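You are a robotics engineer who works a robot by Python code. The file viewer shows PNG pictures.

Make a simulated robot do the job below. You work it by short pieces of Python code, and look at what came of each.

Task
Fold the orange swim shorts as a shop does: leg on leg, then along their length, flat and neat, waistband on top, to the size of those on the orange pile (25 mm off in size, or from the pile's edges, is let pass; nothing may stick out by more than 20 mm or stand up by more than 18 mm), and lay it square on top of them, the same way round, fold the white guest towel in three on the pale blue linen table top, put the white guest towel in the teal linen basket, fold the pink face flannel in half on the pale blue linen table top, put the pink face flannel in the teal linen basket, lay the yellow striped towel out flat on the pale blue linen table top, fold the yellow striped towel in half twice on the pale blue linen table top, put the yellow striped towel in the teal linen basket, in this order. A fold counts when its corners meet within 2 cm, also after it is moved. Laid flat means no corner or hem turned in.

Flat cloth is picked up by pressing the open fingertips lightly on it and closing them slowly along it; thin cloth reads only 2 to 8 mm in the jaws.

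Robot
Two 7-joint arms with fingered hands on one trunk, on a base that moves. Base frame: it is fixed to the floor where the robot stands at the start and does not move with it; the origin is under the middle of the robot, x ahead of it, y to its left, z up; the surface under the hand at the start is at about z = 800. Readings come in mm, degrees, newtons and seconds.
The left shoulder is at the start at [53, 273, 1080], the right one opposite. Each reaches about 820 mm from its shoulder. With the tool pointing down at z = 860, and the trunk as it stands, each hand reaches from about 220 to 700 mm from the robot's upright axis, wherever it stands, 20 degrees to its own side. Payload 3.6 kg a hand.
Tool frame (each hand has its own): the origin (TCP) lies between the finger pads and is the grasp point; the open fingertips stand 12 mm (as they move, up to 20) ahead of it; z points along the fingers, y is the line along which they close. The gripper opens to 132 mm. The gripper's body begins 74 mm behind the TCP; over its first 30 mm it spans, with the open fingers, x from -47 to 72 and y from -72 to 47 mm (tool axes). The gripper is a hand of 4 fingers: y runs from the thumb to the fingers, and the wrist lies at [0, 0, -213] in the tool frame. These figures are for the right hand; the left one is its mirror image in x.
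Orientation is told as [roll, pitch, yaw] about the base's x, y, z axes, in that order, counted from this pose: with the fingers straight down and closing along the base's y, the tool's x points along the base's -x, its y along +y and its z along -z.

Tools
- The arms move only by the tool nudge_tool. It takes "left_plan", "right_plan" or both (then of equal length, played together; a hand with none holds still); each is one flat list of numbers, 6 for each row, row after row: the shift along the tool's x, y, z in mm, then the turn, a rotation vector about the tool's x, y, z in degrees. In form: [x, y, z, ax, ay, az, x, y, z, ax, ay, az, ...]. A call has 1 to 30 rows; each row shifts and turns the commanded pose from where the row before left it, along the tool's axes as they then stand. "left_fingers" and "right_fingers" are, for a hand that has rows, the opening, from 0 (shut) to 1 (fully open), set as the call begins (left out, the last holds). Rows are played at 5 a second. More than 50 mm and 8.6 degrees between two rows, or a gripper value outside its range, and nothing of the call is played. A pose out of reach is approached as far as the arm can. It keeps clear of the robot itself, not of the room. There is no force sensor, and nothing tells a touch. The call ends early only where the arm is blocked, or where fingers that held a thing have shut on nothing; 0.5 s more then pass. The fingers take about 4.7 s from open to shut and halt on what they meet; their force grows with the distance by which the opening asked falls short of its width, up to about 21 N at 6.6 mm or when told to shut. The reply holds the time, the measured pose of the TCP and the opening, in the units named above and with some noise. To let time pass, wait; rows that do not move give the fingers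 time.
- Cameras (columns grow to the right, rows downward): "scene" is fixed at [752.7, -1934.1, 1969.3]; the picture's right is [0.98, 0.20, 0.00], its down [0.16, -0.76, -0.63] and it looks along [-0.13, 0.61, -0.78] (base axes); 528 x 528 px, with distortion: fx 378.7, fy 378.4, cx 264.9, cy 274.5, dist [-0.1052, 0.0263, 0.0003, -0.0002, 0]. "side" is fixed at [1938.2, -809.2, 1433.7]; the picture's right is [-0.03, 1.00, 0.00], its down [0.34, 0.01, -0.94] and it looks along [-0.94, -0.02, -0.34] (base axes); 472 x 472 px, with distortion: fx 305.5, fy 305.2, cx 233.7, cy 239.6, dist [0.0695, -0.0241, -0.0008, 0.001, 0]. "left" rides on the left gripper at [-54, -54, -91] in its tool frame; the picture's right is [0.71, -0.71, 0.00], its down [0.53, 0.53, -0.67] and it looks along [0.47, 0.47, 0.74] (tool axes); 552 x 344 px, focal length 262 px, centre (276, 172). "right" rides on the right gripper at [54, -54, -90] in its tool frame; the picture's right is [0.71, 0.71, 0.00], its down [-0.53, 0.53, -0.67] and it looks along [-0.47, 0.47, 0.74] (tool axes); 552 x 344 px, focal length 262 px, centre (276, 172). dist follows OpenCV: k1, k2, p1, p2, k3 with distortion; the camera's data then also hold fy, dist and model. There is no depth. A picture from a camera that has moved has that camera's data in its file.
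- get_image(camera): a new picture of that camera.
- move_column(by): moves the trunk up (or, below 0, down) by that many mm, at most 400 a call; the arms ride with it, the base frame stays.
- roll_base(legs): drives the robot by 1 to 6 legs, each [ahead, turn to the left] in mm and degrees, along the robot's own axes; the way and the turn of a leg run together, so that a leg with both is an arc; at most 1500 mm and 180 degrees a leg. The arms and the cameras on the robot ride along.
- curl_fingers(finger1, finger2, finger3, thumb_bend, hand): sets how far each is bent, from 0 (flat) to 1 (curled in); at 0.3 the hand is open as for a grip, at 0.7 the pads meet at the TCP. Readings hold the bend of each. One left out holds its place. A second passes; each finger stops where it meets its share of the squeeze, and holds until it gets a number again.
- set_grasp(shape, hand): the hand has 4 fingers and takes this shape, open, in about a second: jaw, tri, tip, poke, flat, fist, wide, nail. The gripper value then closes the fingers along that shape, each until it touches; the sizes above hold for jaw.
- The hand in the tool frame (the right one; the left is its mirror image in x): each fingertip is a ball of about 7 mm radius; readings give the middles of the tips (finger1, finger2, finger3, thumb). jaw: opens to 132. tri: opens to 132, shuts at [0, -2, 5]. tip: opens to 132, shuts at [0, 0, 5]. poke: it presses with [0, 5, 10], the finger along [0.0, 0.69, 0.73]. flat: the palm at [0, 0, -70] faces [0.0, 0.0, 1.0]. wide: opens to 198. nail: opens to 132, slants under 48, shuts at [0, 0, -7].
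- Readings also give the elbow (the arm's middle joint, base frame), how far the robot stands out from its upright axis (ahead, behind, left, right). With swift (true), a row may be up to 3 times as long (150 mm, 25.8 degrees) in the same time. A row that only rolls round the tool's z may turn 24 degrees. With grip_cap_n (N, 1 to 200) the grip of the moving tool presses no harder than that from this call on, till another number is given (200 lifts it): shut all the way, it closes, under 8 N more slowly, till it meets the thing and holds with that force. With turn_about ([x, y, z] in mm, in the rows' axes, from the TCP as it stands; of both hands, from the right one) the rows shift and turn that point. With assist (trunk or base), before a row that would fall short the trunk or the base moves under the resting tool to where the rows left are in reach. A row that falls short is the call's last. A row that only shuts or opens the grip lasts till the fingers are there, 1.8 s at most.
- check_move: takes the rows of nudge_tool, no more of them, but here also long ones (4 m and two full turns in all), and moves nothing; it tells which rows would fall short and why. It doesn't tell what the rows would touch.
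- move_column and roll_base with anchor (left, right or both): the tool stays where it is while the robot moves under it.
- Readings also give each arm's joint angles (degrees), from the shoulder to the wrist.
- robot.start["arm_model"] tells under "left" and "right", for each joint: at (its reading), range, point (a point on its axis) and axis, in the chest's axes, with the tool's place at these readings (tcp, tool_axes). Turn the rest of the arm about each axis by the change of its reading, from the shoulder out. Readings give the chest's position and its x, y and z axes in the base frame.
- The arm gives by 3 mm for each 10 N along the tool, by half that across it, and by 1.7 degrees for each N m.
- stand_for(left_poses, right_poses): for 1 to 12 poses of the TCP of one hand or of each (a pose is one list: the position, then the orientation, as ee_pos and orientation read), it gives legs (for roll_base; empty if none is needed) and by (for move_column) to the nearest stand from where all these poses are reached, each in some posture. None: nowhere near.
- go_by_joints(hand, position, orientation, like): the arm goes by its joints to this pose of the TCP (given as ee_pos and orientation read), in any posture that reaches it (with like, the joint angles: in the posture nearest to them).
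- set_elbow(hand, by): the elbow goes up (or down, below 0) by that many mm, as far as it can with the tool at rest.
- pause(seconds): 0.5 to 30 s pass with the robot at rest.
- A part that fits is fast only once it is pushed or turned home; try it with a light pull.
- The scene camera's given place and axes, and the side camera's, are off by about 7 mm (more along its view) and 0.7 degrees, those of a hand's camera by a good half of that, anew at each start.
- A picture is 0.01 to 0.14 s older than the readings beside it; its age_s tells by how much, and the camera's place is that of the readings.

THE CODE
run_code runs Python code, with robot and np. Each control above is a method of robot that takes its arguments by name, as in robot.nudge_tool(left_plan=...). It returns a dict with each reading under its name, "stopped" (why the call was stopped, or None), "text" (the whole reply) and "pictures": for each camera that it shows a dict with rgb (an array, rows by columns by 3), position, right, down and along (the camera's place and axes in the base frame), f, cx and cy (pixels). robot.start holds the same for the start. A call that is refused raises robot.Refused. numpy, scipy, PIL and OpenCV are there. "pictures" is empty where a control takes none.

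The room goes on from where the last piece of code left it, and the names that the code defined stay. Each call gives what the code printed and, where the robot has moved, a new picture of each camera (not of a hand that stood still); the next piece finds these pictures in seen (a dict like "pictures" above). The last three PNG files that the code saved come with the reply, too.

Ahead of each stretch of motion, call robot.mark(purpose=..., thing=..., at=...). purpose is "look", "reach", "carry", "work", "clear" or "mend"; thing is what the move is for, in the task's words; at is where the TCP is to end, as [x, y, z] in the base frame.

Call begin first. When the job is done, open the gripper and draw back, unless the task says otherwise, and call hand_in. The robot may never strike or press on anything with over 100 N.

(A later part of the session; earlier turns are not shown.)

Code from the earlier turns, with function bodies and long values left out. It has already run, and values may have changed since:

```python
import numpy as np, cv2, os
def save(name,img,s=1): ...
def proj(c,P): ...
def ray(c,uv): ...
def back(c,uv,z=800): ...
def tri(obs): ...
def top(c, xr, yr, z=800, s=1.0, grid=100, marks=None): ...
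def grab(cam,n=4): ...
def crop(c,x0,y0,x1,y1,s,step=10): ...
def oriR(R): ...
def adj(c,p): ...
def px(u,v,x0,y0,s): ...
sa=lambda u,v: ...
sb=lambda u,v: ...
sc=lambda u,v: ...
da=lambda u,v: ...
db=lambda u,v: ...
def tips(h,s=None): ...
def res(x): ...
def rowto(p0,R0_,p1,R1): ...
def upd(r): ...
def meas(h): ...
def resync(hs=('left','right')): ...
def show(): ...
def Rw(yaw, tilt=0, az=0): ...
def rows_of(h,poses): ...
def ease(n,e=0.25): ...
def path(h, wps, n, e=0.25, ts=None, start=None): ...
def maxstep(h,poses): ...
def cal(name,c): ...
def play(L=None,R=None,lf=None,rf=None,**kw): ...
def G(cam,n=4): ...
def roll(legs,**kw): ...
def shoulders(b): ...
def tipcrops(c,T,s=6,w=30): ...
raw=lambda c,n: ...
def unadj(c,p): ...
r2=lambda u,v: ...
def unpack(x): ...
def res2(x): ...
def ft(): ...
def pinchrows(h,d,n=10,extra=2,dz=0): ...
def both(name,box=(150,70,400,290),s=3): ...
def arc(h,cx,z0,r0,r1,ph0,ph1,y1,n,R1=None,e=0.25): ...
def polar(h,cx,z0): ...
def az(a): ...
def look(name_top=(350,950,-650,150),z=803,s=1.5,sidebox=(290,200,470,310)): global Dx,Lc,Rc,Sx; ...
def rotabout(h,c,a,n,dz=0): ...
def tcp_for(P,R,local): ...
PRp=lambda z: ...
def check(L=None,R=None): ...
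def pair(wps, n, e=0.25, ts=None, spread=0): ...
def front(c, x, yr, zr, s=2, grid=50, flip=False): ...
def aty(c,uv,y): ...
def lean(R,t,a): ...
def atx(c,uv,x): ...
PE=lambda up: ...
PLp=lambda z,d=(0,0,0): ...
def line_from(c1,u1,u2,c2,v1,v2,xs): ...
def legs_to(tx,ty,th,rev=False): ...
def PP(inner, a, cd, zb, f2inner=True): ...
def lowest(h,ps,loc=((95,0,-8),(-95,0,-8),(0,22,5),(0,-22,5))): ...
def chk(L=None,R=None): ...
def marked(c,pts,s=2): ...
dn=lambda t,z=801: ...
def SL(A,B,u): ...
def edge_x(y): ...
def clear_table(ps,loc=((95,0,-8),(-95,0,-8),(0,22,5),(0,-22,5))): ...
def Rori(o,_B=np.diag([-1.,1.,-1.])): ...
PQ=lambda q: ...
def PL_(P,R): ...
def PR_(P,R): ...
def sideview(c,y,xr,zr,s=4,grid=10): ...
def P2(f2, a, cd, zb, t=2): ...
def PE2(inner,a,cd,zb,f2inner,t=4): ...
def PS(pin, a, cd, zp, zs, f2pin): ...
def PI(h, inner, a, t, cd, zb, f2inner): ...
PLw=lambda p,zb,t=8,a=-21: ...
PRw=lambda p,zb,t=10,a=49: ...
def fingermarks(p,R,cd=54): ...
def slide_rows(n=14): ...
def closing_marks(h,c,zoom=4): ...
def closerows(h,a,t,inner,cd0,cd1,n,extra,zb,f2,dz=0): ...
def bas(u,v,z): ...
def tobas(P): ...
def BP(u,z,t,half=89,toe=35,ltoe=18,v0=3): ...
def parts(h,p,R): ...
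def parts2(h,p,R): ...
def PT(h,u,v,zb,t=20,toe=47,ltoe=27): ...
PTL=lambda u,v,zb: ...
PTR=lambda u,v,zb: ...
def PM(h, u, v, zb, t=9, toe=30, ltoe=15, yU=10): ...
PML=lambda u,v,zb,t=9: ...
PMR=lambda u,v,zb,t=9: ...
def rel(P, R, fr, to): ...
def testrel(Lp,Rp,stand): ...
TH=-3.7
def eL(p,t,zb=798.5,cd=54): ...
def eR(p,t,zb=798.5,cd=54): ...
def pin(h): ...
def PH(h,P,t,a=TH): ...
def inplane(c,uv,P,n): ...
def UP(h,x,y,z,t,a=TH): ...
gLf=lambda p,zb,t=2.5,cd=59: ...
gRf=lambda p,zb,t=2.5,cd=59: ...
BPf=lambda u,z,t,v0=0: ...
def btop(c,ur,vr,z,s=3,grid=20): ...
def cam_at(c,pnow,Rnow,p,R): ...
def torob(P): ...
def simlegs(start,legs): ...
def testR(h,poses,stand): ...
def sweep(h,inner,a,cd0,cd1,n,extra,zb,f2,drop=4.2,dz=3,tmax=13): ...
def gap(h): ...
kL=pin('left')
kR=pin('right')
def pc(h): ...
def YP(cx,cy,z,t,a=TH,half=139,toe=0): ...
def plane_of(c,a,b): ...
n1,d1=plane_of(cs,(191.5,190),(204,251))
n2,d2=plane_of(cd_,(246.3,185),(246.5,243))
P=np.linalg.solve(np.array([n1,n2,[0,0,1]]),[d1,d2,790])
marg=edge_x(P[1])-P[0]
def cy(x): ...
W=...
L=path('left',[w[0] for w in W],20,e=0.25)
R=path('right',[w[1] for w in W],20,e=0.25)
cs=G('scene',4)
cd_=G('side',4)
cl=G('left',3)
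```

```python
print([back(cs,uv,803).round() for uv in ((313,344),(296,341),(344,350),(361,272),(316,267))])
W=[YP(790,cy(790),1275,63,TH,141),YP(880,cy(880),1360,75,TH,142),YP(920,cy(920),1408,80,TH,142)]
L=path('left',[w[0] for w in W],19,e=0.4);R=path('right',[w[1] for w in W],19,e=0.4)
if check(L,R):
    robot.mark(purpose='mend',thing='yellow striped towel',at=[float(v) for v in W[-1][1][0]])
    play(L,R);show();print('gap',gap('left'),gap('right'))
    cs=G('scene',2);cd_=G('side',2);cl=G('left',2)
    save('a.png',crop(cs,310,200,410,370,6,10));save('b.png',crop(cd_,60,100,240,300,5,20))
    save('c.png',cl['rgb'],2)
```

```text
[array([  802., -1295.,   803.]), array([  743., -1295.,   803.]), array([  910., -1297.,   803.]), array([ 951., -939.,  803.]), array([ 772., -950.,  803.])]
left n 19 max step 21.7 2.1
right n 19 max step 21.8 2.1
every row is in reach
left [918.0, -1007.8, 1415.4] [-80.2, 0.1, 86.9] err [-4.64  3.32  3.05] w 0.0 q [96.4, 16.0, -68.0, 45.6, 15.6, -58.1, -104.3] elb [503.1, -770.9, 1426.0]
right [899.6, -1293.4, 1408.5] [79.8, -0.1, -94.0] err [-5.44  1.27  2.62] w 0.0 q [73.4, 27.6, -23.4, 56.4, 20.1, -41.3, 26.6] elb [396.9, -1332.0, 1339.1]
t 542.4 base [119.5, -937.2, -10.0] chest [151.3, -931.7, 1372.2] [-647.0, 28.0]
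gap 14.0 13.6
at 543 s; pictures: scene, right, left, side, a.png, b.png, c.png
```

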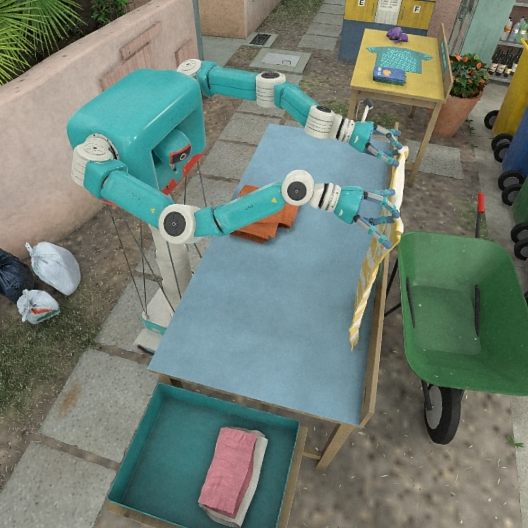

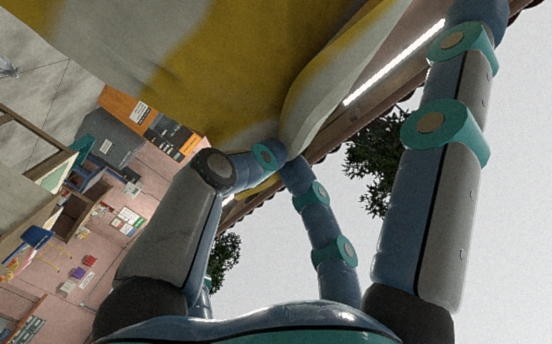

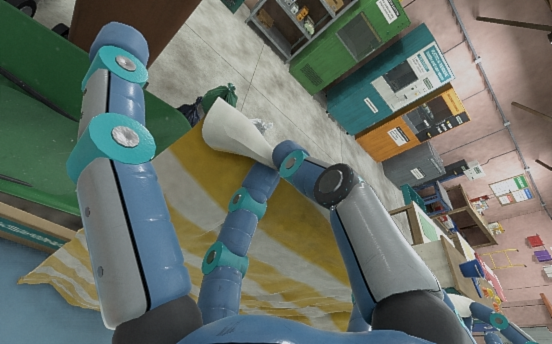

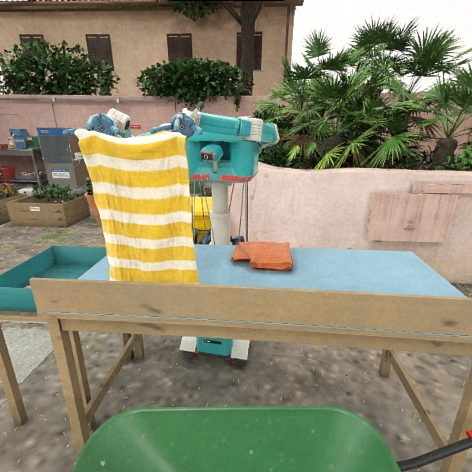

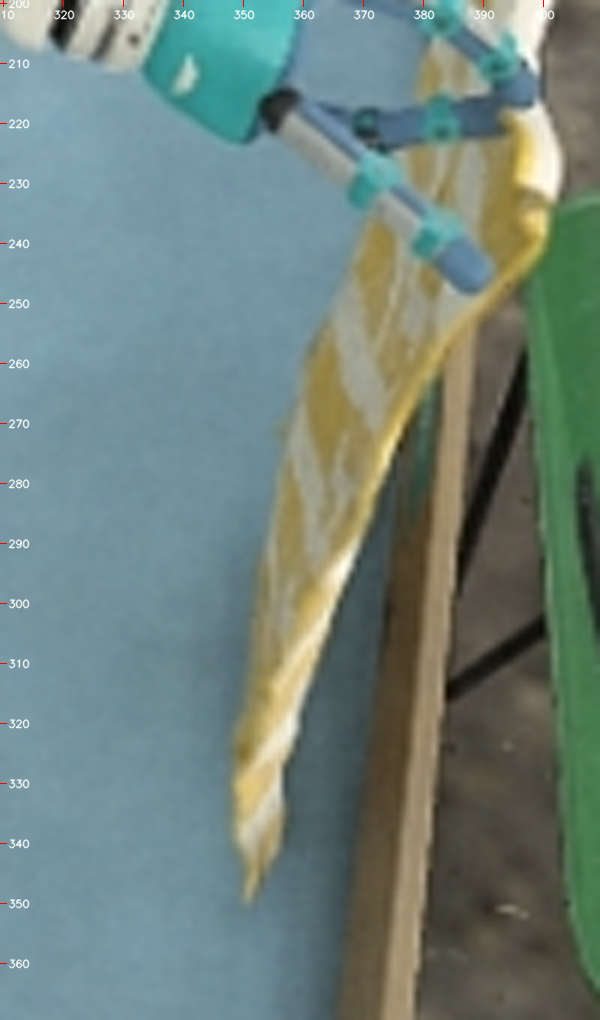

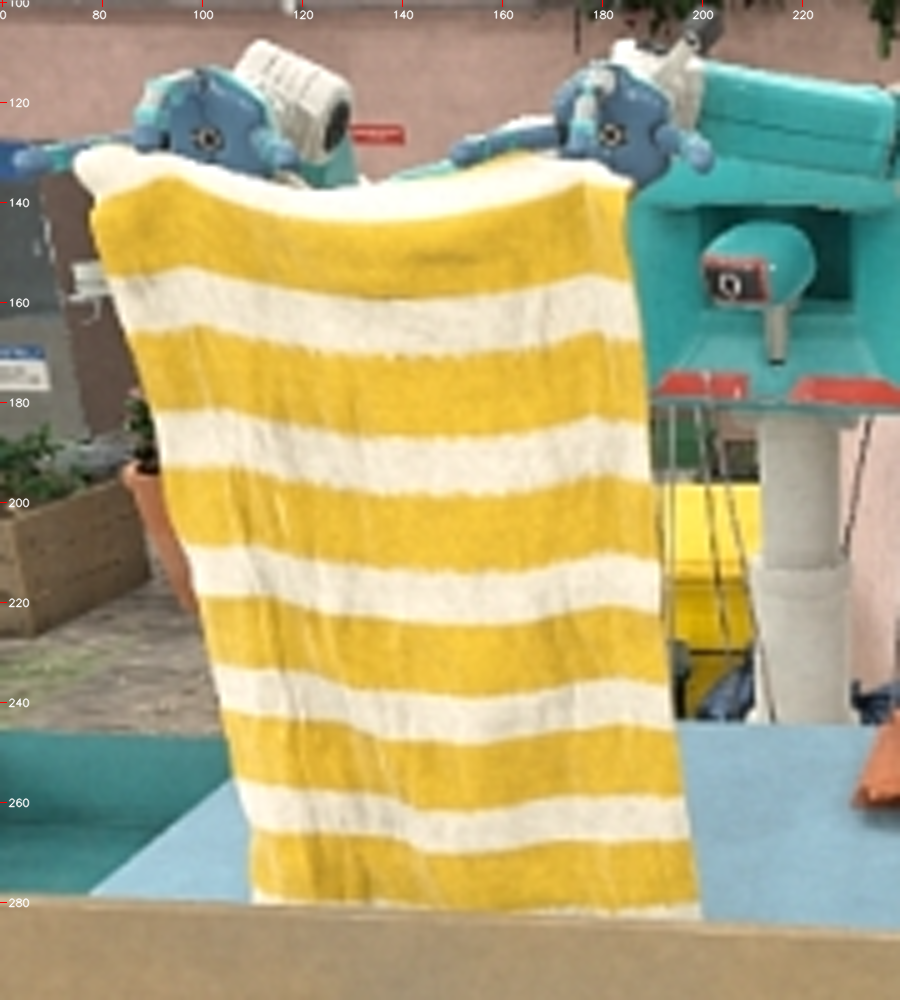

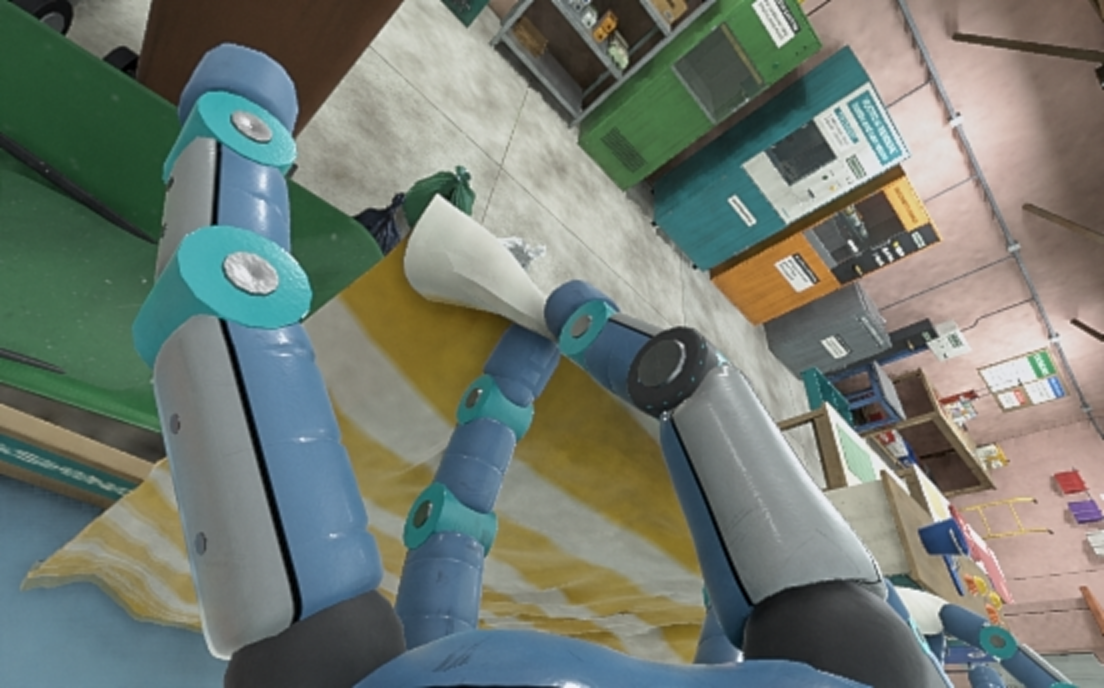

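```python
cs=G('scene',3);cd_=G('side',3);cl=G('left',3)
save('a.png',np.hstack([crop(cs,330,300,380,360,12,10),crop(cl,0,260,60,320,12,10)]))
save('b.png',crop(cd_,95,240,215,295,9,10))
for uv in ((111,277),(150,281),(198,280.5),(108,256),(150,262),(196,259)):
    print(uv,[inplane(cd_,uv,np.array([x,-1150,0.]),az(TH)).round() for x in (930,945)])
print([back(cs,(351,350),z).round() for z in (805,820,835)],[back(cl,(11,293),z).round() for z in (805,820,835)])
```

```text
(111, 277) [array([  921., -1290.,   899.]), array([  936., -1282.,   907.])]
(150, 281) [array([  930., -1143.,   889.]), array([  946., -1138.,   897.])]
(198, 280.5) [array([ 942., -963.,  899.]), array([ 957., -961.,  907.])]
(108, 256) [array([  921., -1289.,   984.]), array([  936., -1282.,   991.])]
(150, 262) [array([  931., -1136.,   967.]), array([  946., -1131.,   974.])]
(196, 259) [array([ 942., -967.,  985.]), array([ 957., -964.,  992.])]
[array([  933., -1293.,   805.]), array([  931., -1301.,   820.]), array([  929., -1310.,   835.])] [array([ 930., -954.,  805.]), array([ 928., -954.,  820.]), array([ 926., -954.,  835.])]
at 546 s; pictures: a.png, b.png
```

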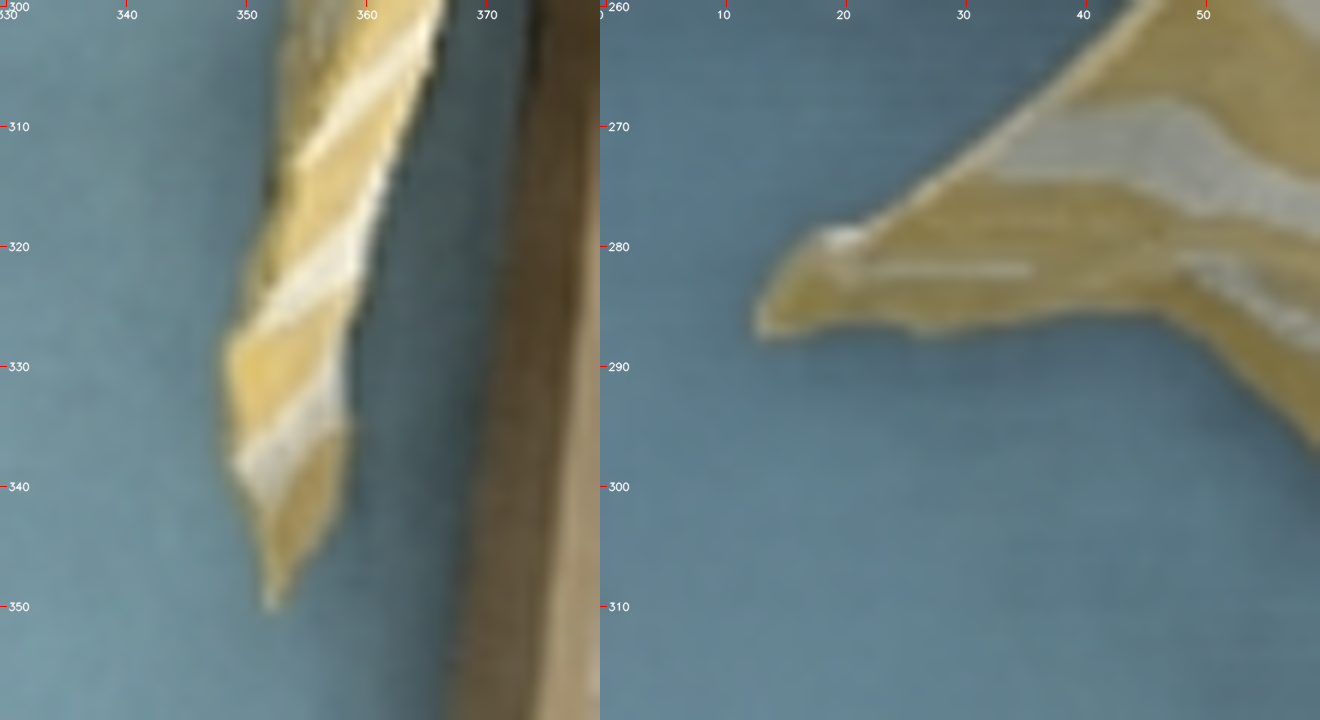

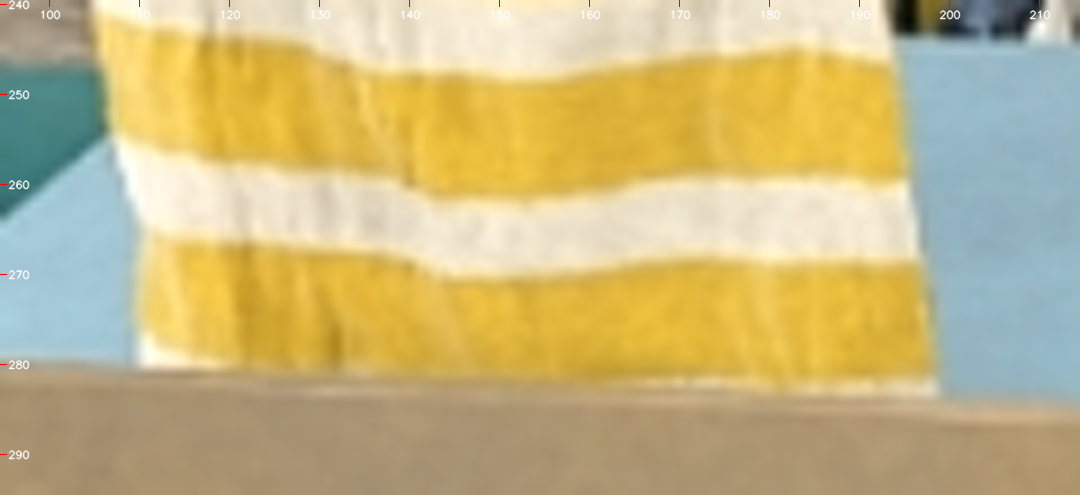

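```python
W=[YP(918,cy(918),1390,80,TH,142),YP(882,cy(882),1377,77,TH,142),YP(832,cy(832),1355,72,TH,142),YP(780,cy(780),1318,67,TH,141)]
L=path('left',[w[0] for w in W],17,e=0.2,ts=[3,8,13,17]);R=path('right',[w[1] for w in W],17,e=0.2,ts=[3,8,13,17])
if check(L,R):
    robot.mark(purpose='work',thing='yellow striped towel',at=[310.,-1255.,815.])
    play(L,R);show();print('gap',gap('left'),gap('right'))
    cs=G('scene',4);cd_=G('side',2);cl=G('left',3)
    save('a.png',crop(cs,290,220,390,370,6,10))
    save('c.png',top(cs,(760,1020),(-1360,-900),803,2.2,50))
```

```text
left n 17 max step 18.0 1.4
right n 17 max step 18.2 1.4
every row is in reach
left [778.8, -1001.2, 1326.0] [-67.4, 0.1, 86.3] err [-4.92  1.94  2.29] w 0.0 q [86.6, 25.4, -66.9, 88.3, 20.6, -88.3, -96.8] elb [519.0, -707.0, 1388.9]
right [759.1, -1283.9, 1319.1] [67.3, -0.3, -93.6] err [-5.67  0.7   1.86] w 0.0 q [51.2, 37.6, -21.8, 100.0, 22.6, -69.2, 34.9] elb [324.0, -1402.9, 1250.9]
t 550.6 base [119.5, -937.2, -10.0] chest [150.8, -931.7, 1372.8] [-647.0, 28.0]
gap 14.0 13.4
at 552 s; pictures: scene, right, left, side, a.png, c.png
```

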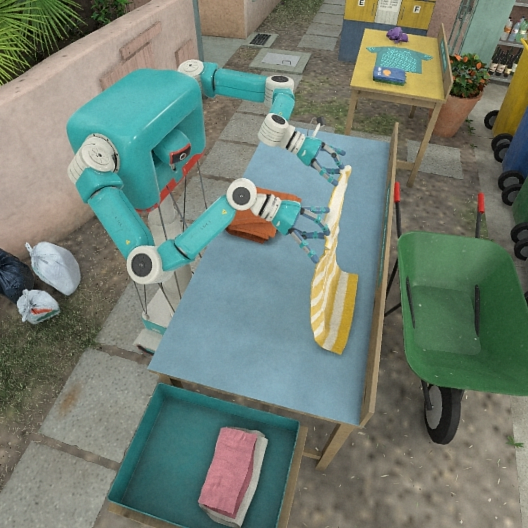

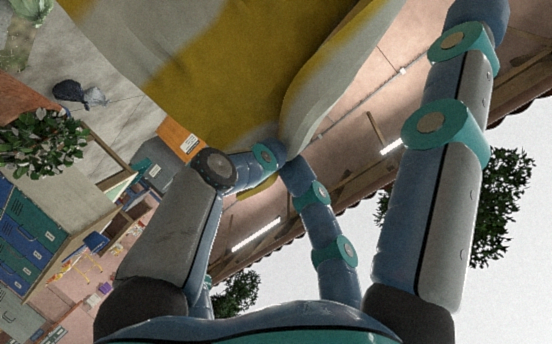

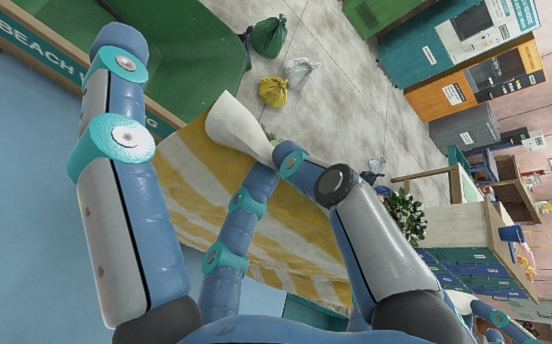

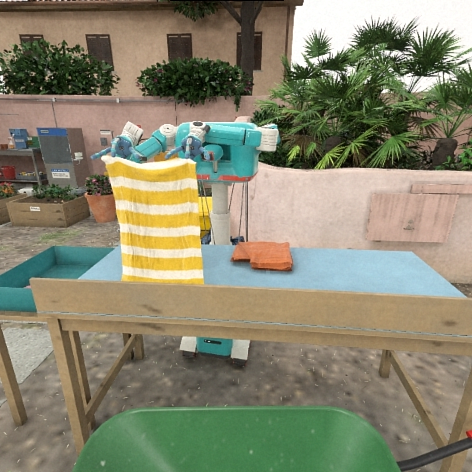

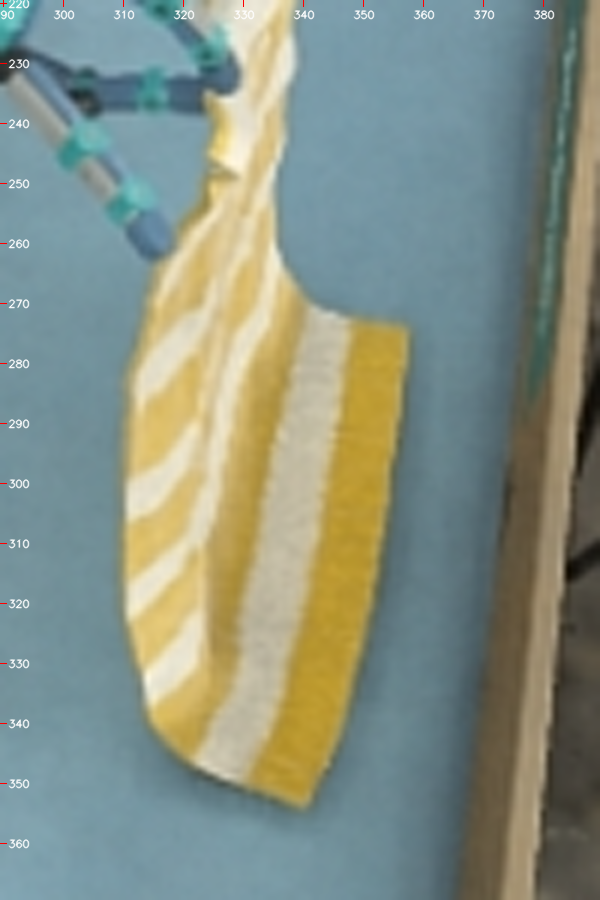

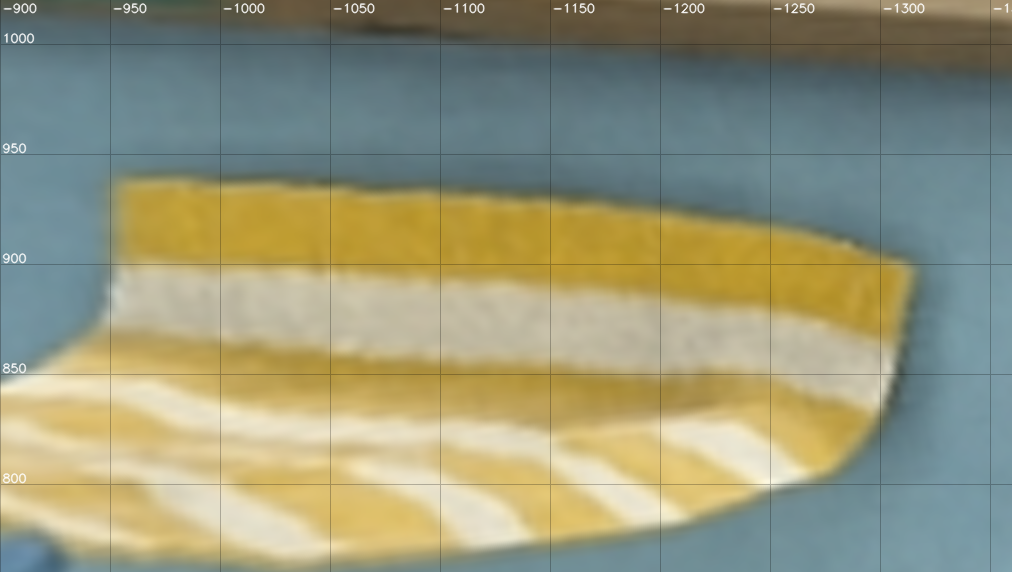

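```python
W=[YP(700,cy(700),1228,59,TH,141),YP(615,cy(615),1108,47,TH,141)]
L=path('left',[w[0] for w in W],16,e=0.3);R=path('right',[w[1] for w in W],16,e=0.3)
if check(L,R):
    play(L,R);roll([[-105,0]]);show();print('gap',gap('left'),gap('right'))
    cs=G('scene',4)
    save('c.png',top(cs,(280,1020),(-1400,-800),803,1.3,50))
    print(pc('left'),pc('right'))
```

```text
left n 16 max step 19.9 1.6
right n 16 max step 20.0 1.6
every row is in reach
left [513.9, -972.2, 1117.7] [-47.5, 0.2, 86.2] err [0. 0. 0.] w 0.0 q [68.3, 19.0, -76.8, 108.6, 20.8, -103.7, -79.5] elb [393.9, -686.9, 1273.1]
right [490.9, -1255.1, 1111.0] [47.3, -0.2, -93.7] err [0. 0. 0.] w 0.0 q [20.3, 43.8, -26.7, 125.9, 19.6, -77.0, 43.5] elb [78.0, -1417.1, 1164.1]
t 558.6 base [13.5, -922.1, -10.1] chest [60.6, -912.5, 1374.3] [-647.0, 29.0]
gap 13.5 11.9
[ 517.07 -972.49 1110.51] [  496.92 -1255.44  1109.65]
at 559 s; pictures: scene, right, left, side, c.png
```

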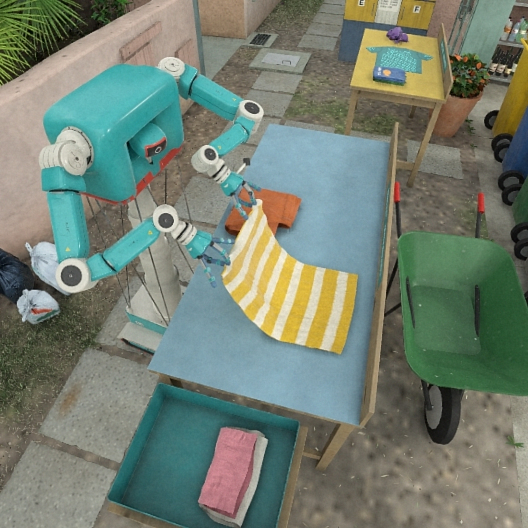

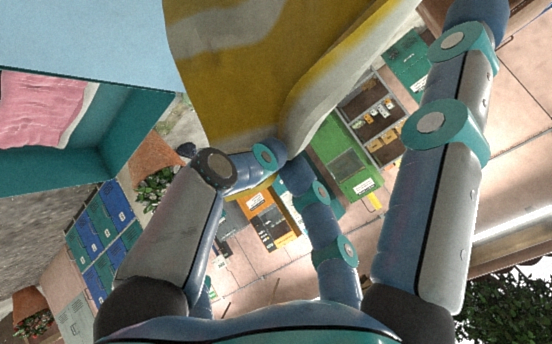

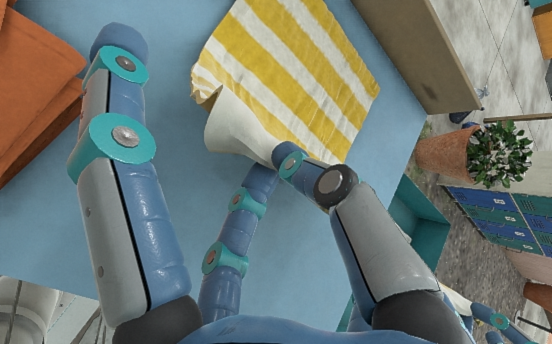

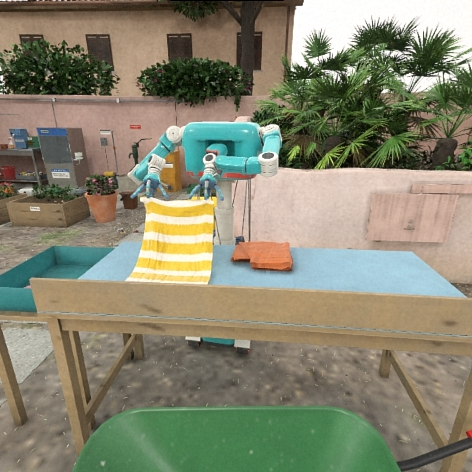

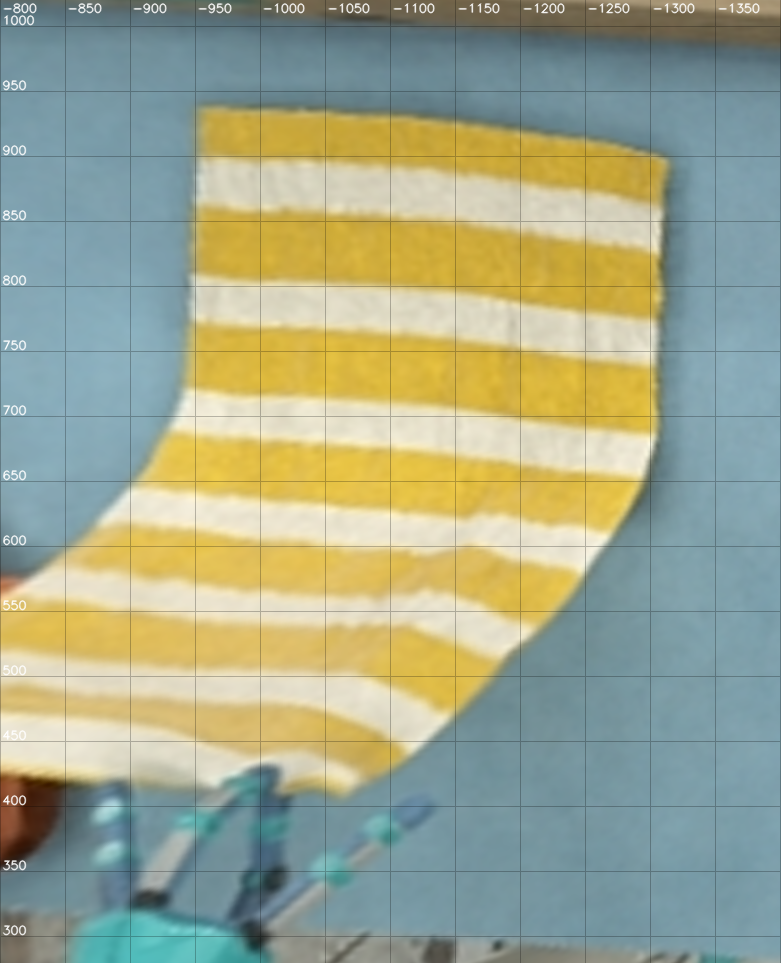

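```python
upd(robot.move_column(by=-105));resync()
W=[YP(425,-1116,935,36,-4.5,142),YP(362,-1112,862,28,-5,142),YP(336,-1111,830,24,-5.5,142)]
L=path('left',[w[0] for w in W],15,e=0.3);R=path('right',[w[1] for w in W],15,e=0.3)
print(W[-1][0][0],W[-1][1][0])
if check(L,R):
    play(L,R);show();print('gap',gap('left'),gap('right'))
    cs=G('scene',6);cl=G('left',4);cr=G('right',4)
    save('c.png',top(cs,(230,1020),(-1400,-800),803,1.3,50))
    save('b.png',np.vstack([cl['rgb'],cr['rgb']]),1.6)
```

```text
[ 349.56 -969.6   837.86] [  317.4  -1251.92   833.63]
left n 15 max step 19.6 2.1
right n 15 max step 19.8 2.0
every row is in reach
left [348.9, -969.6, 836.7] [-24.0, 0.3, 84.9] err [-0.66 -0.   -1.16] w 0.0 q [52.4, 10.0, -90.1, 103.5, 25.0, -95.6, -68.9] elb [336.9, -699.9, 1073.9]
right [317.7, -1251.4, 831.2] [24.3, 0.2, -95.3] err [ 0.3   0.52 -2.43] w 0.0 q [-8.2, 37.0, -26.3, 126.0, 14.9, -76.1, 33.8] elb [-65.2, -1370.9, 1009.1]
t 566.5 base [13.7, -922.2, -10.2] chest [58.1, -911.3, 1269.8] [-542.0, 134.0]
gap 13.5 11.9
at 567 s; pictures: scene, right, left, side, c.png, b.png
```

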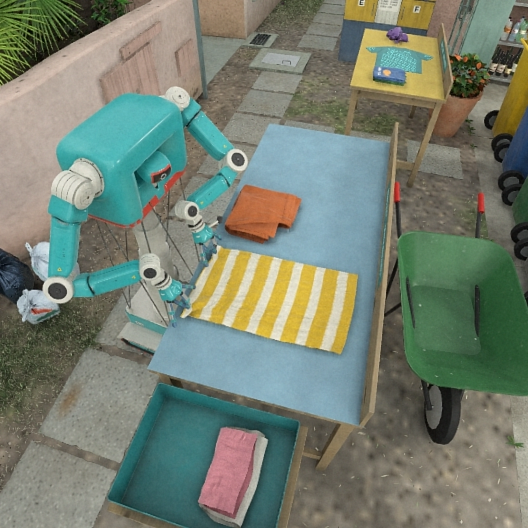

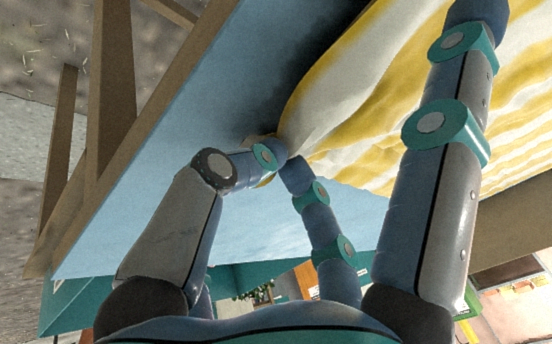

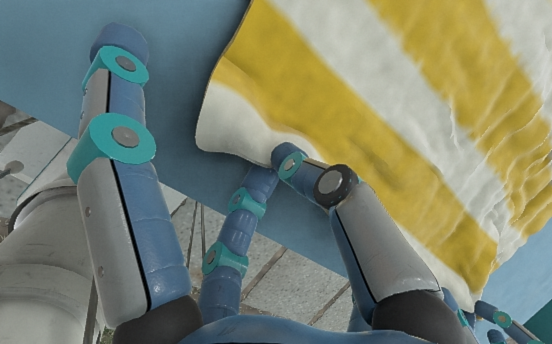

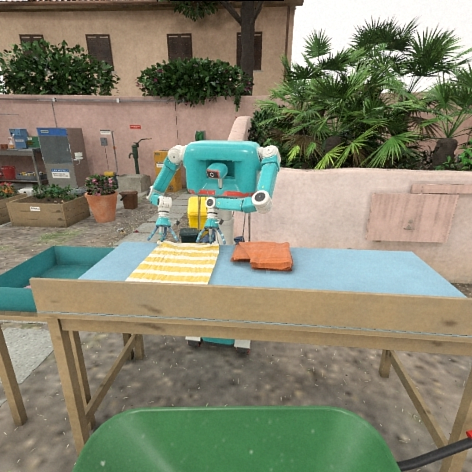

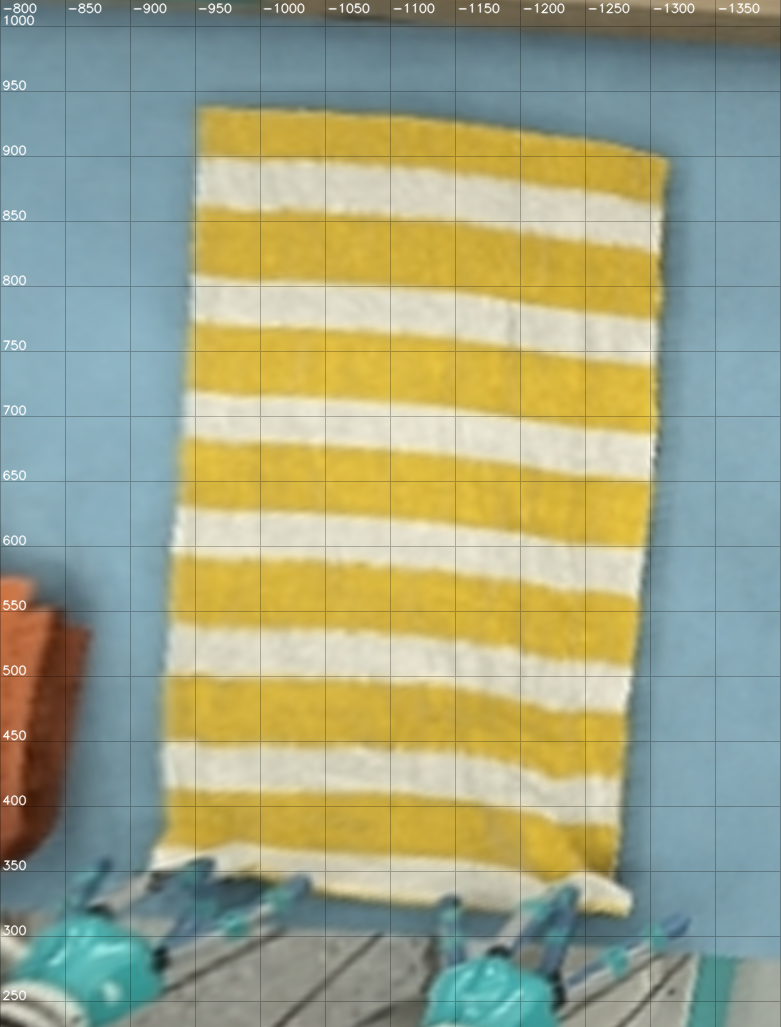

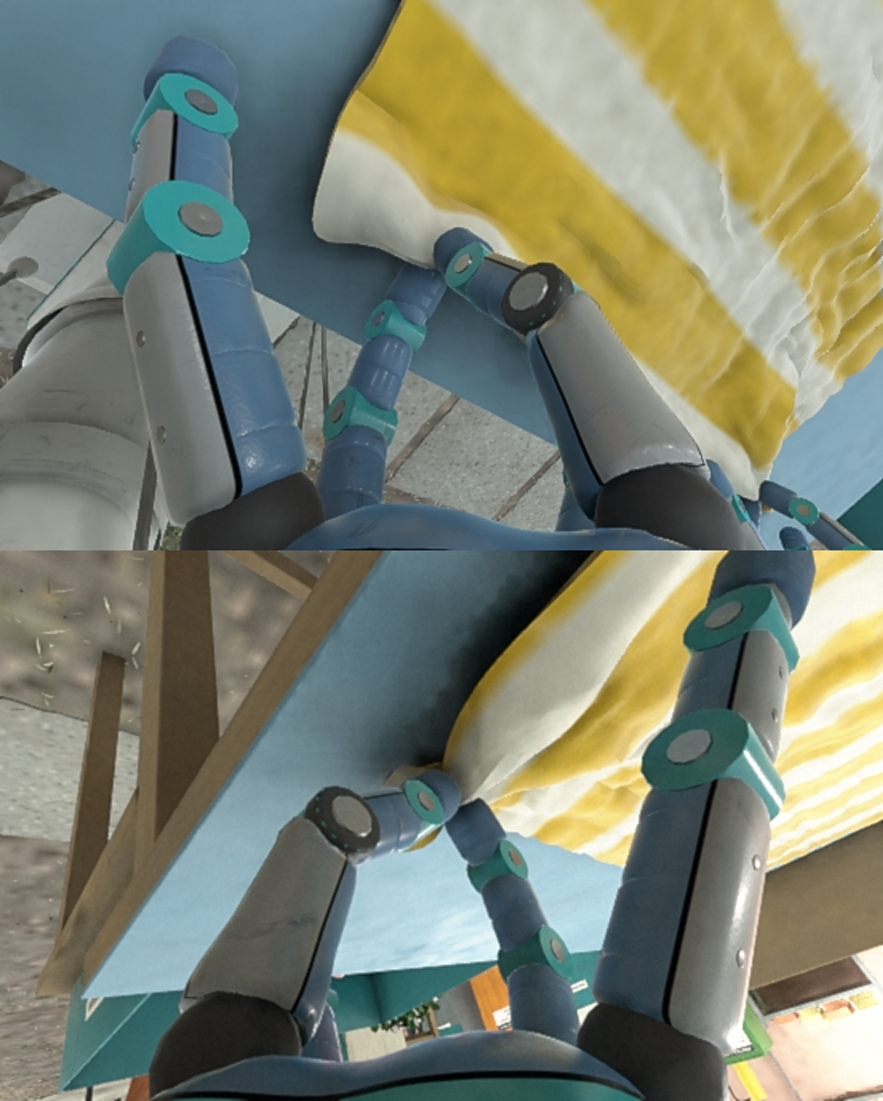

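```python
W=[YP(325,-1110,822,21,-5.2,142)]
L=path('left',[w[0] for w in W],3,e=0.4);R=path('right',[w[1] for w in W],3,e=0.4)
play(L,R)
robot.mark(purpose='clear',thing='yellow striped towel',at=[330.,-1250.,920.])
W=[YP(318,-1109,824,19,-5.2,142),YP(306,-1108,832,16,-5.2,142),YP(310,-1108,880,10,-5.2,142),YP(335,-1110,935,5,-5.2,142)]
L=path('left',[w[0] for w in W],15,e=0.2,ts=[5,8,11.5,15]);R=path('right',[w[1] for w in W],15,e=0.2,ts=[5,8,11.5,15])
if check(L,R):
    play(L,R,lf=0.34,rf=0.34);show()
    cs=G('scene',8);cl=G('left',4);cr=G('right',4)
    save('c.png',top(cs,(230,1020),(-1400,-800),803,1.3,50))
    save('b.png',np.vstack([cl['rgb'],cr['rgb']]),1.6)
```

```text
left n 15 max step 19.5 1.9
right n 15 max step 19.6 1.9
every row is in reach
left [350.2, -968.6, 940.6] [-5.2, 0.1, 85.0] err [-0.17  0.16 -1.85] w 45.5 q [59.9, 14.1, -71.3, 109.9, 54.9, -102.4, -75.5] elb [370.9, -695.8, 1121.0]
right [318.8, -1252.0, 937.6] [5.0, -0.3, -94.9] err [ 0.21 -0.86 -2.46] w 44.0 q [14.9, 45.9, -24.6, 131.8, 48.2, -108.3, 46.6] elb [49.0, -1425.0, 1057.0]
t 571.0 base [13.7, -922.2, -10.2] chest [58.3, -911.4, 1270.0] [-542.0, 134.0]
at 571 s; pictures: scene, right, left, side, c.png, b.png
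```

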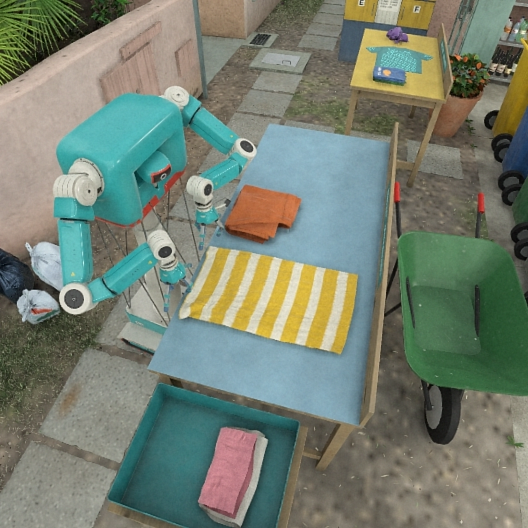

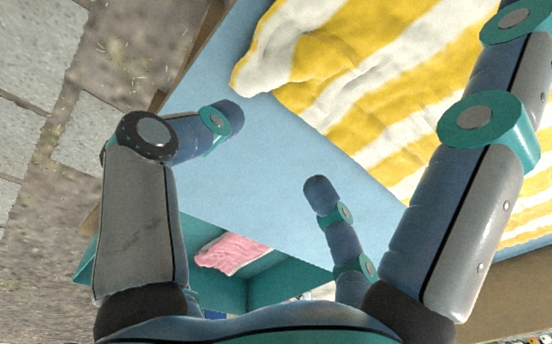

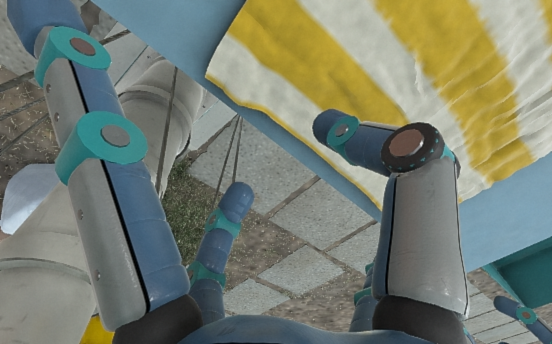

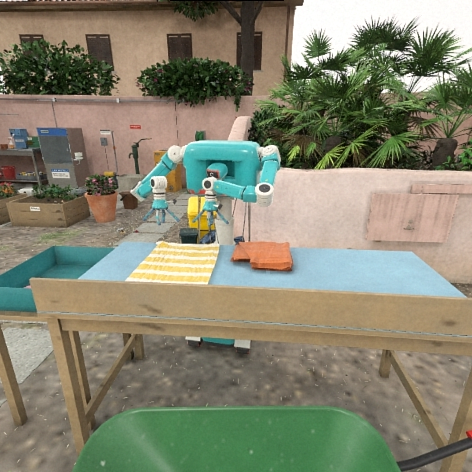

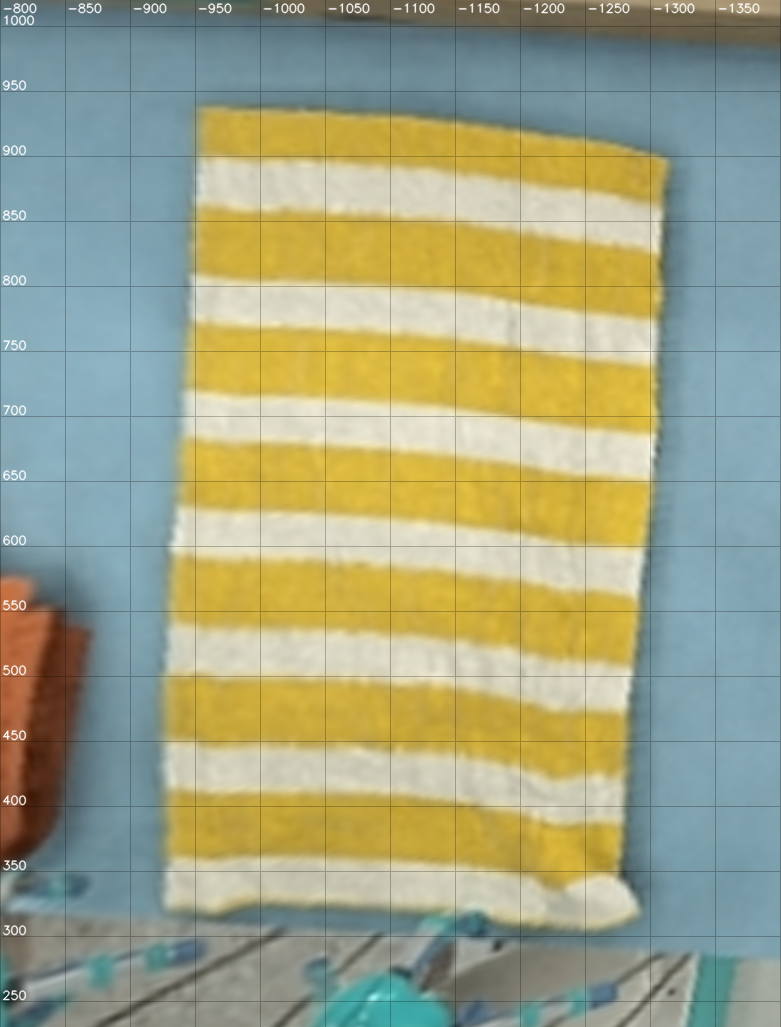

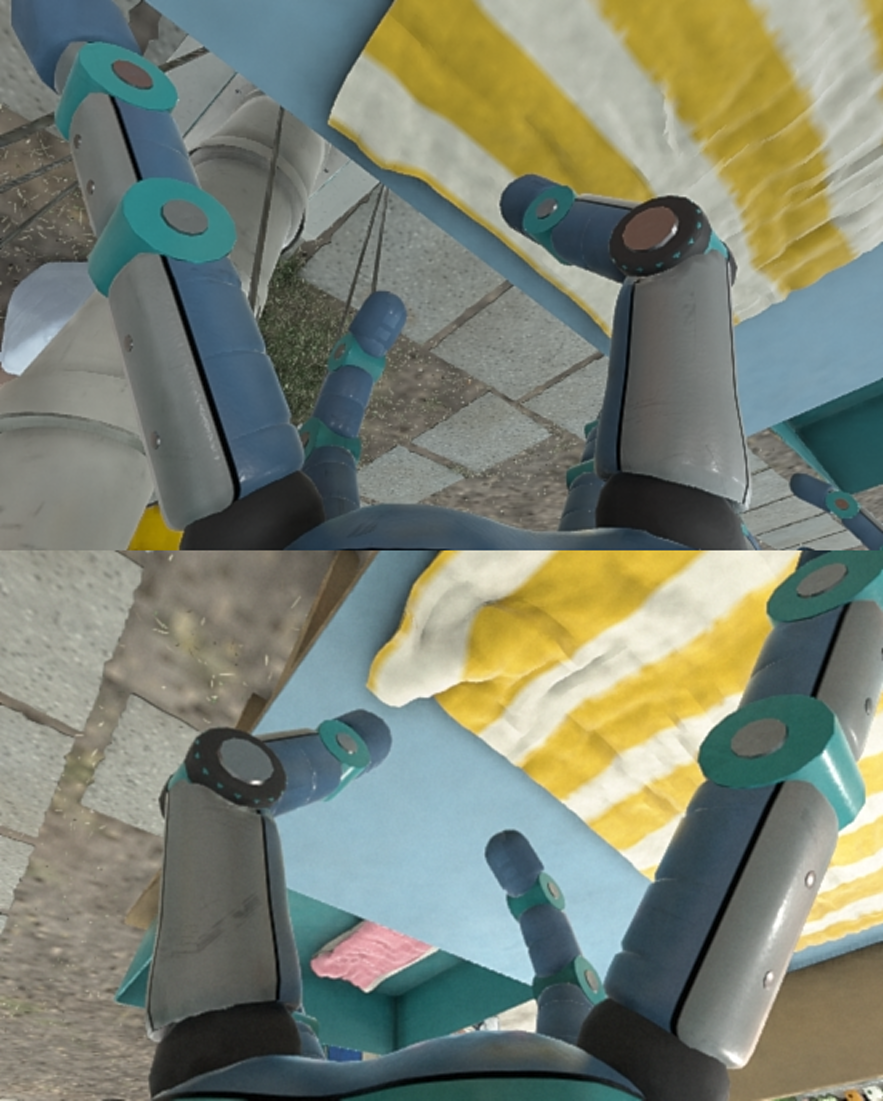

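```python
cr=G('right',10);cs=G('scene',16);cd_=G('side',16)
save('a.png',crop(cr,210,0,370,150,6,10))
save('b.png',np.hstack([top(cs,(270,430),(-1330,-1170),806,3.5,20),top(cr,(270,430),(-1330,-1170),806,3.5,20)]))
save('c.png',np.hstack([crop(cs,165,290,215,335,12,10),crop(cd_,140,225,190,270,12,10)]))
```

```text
at 571 s; pictures: a.png, b.png, c.png
```

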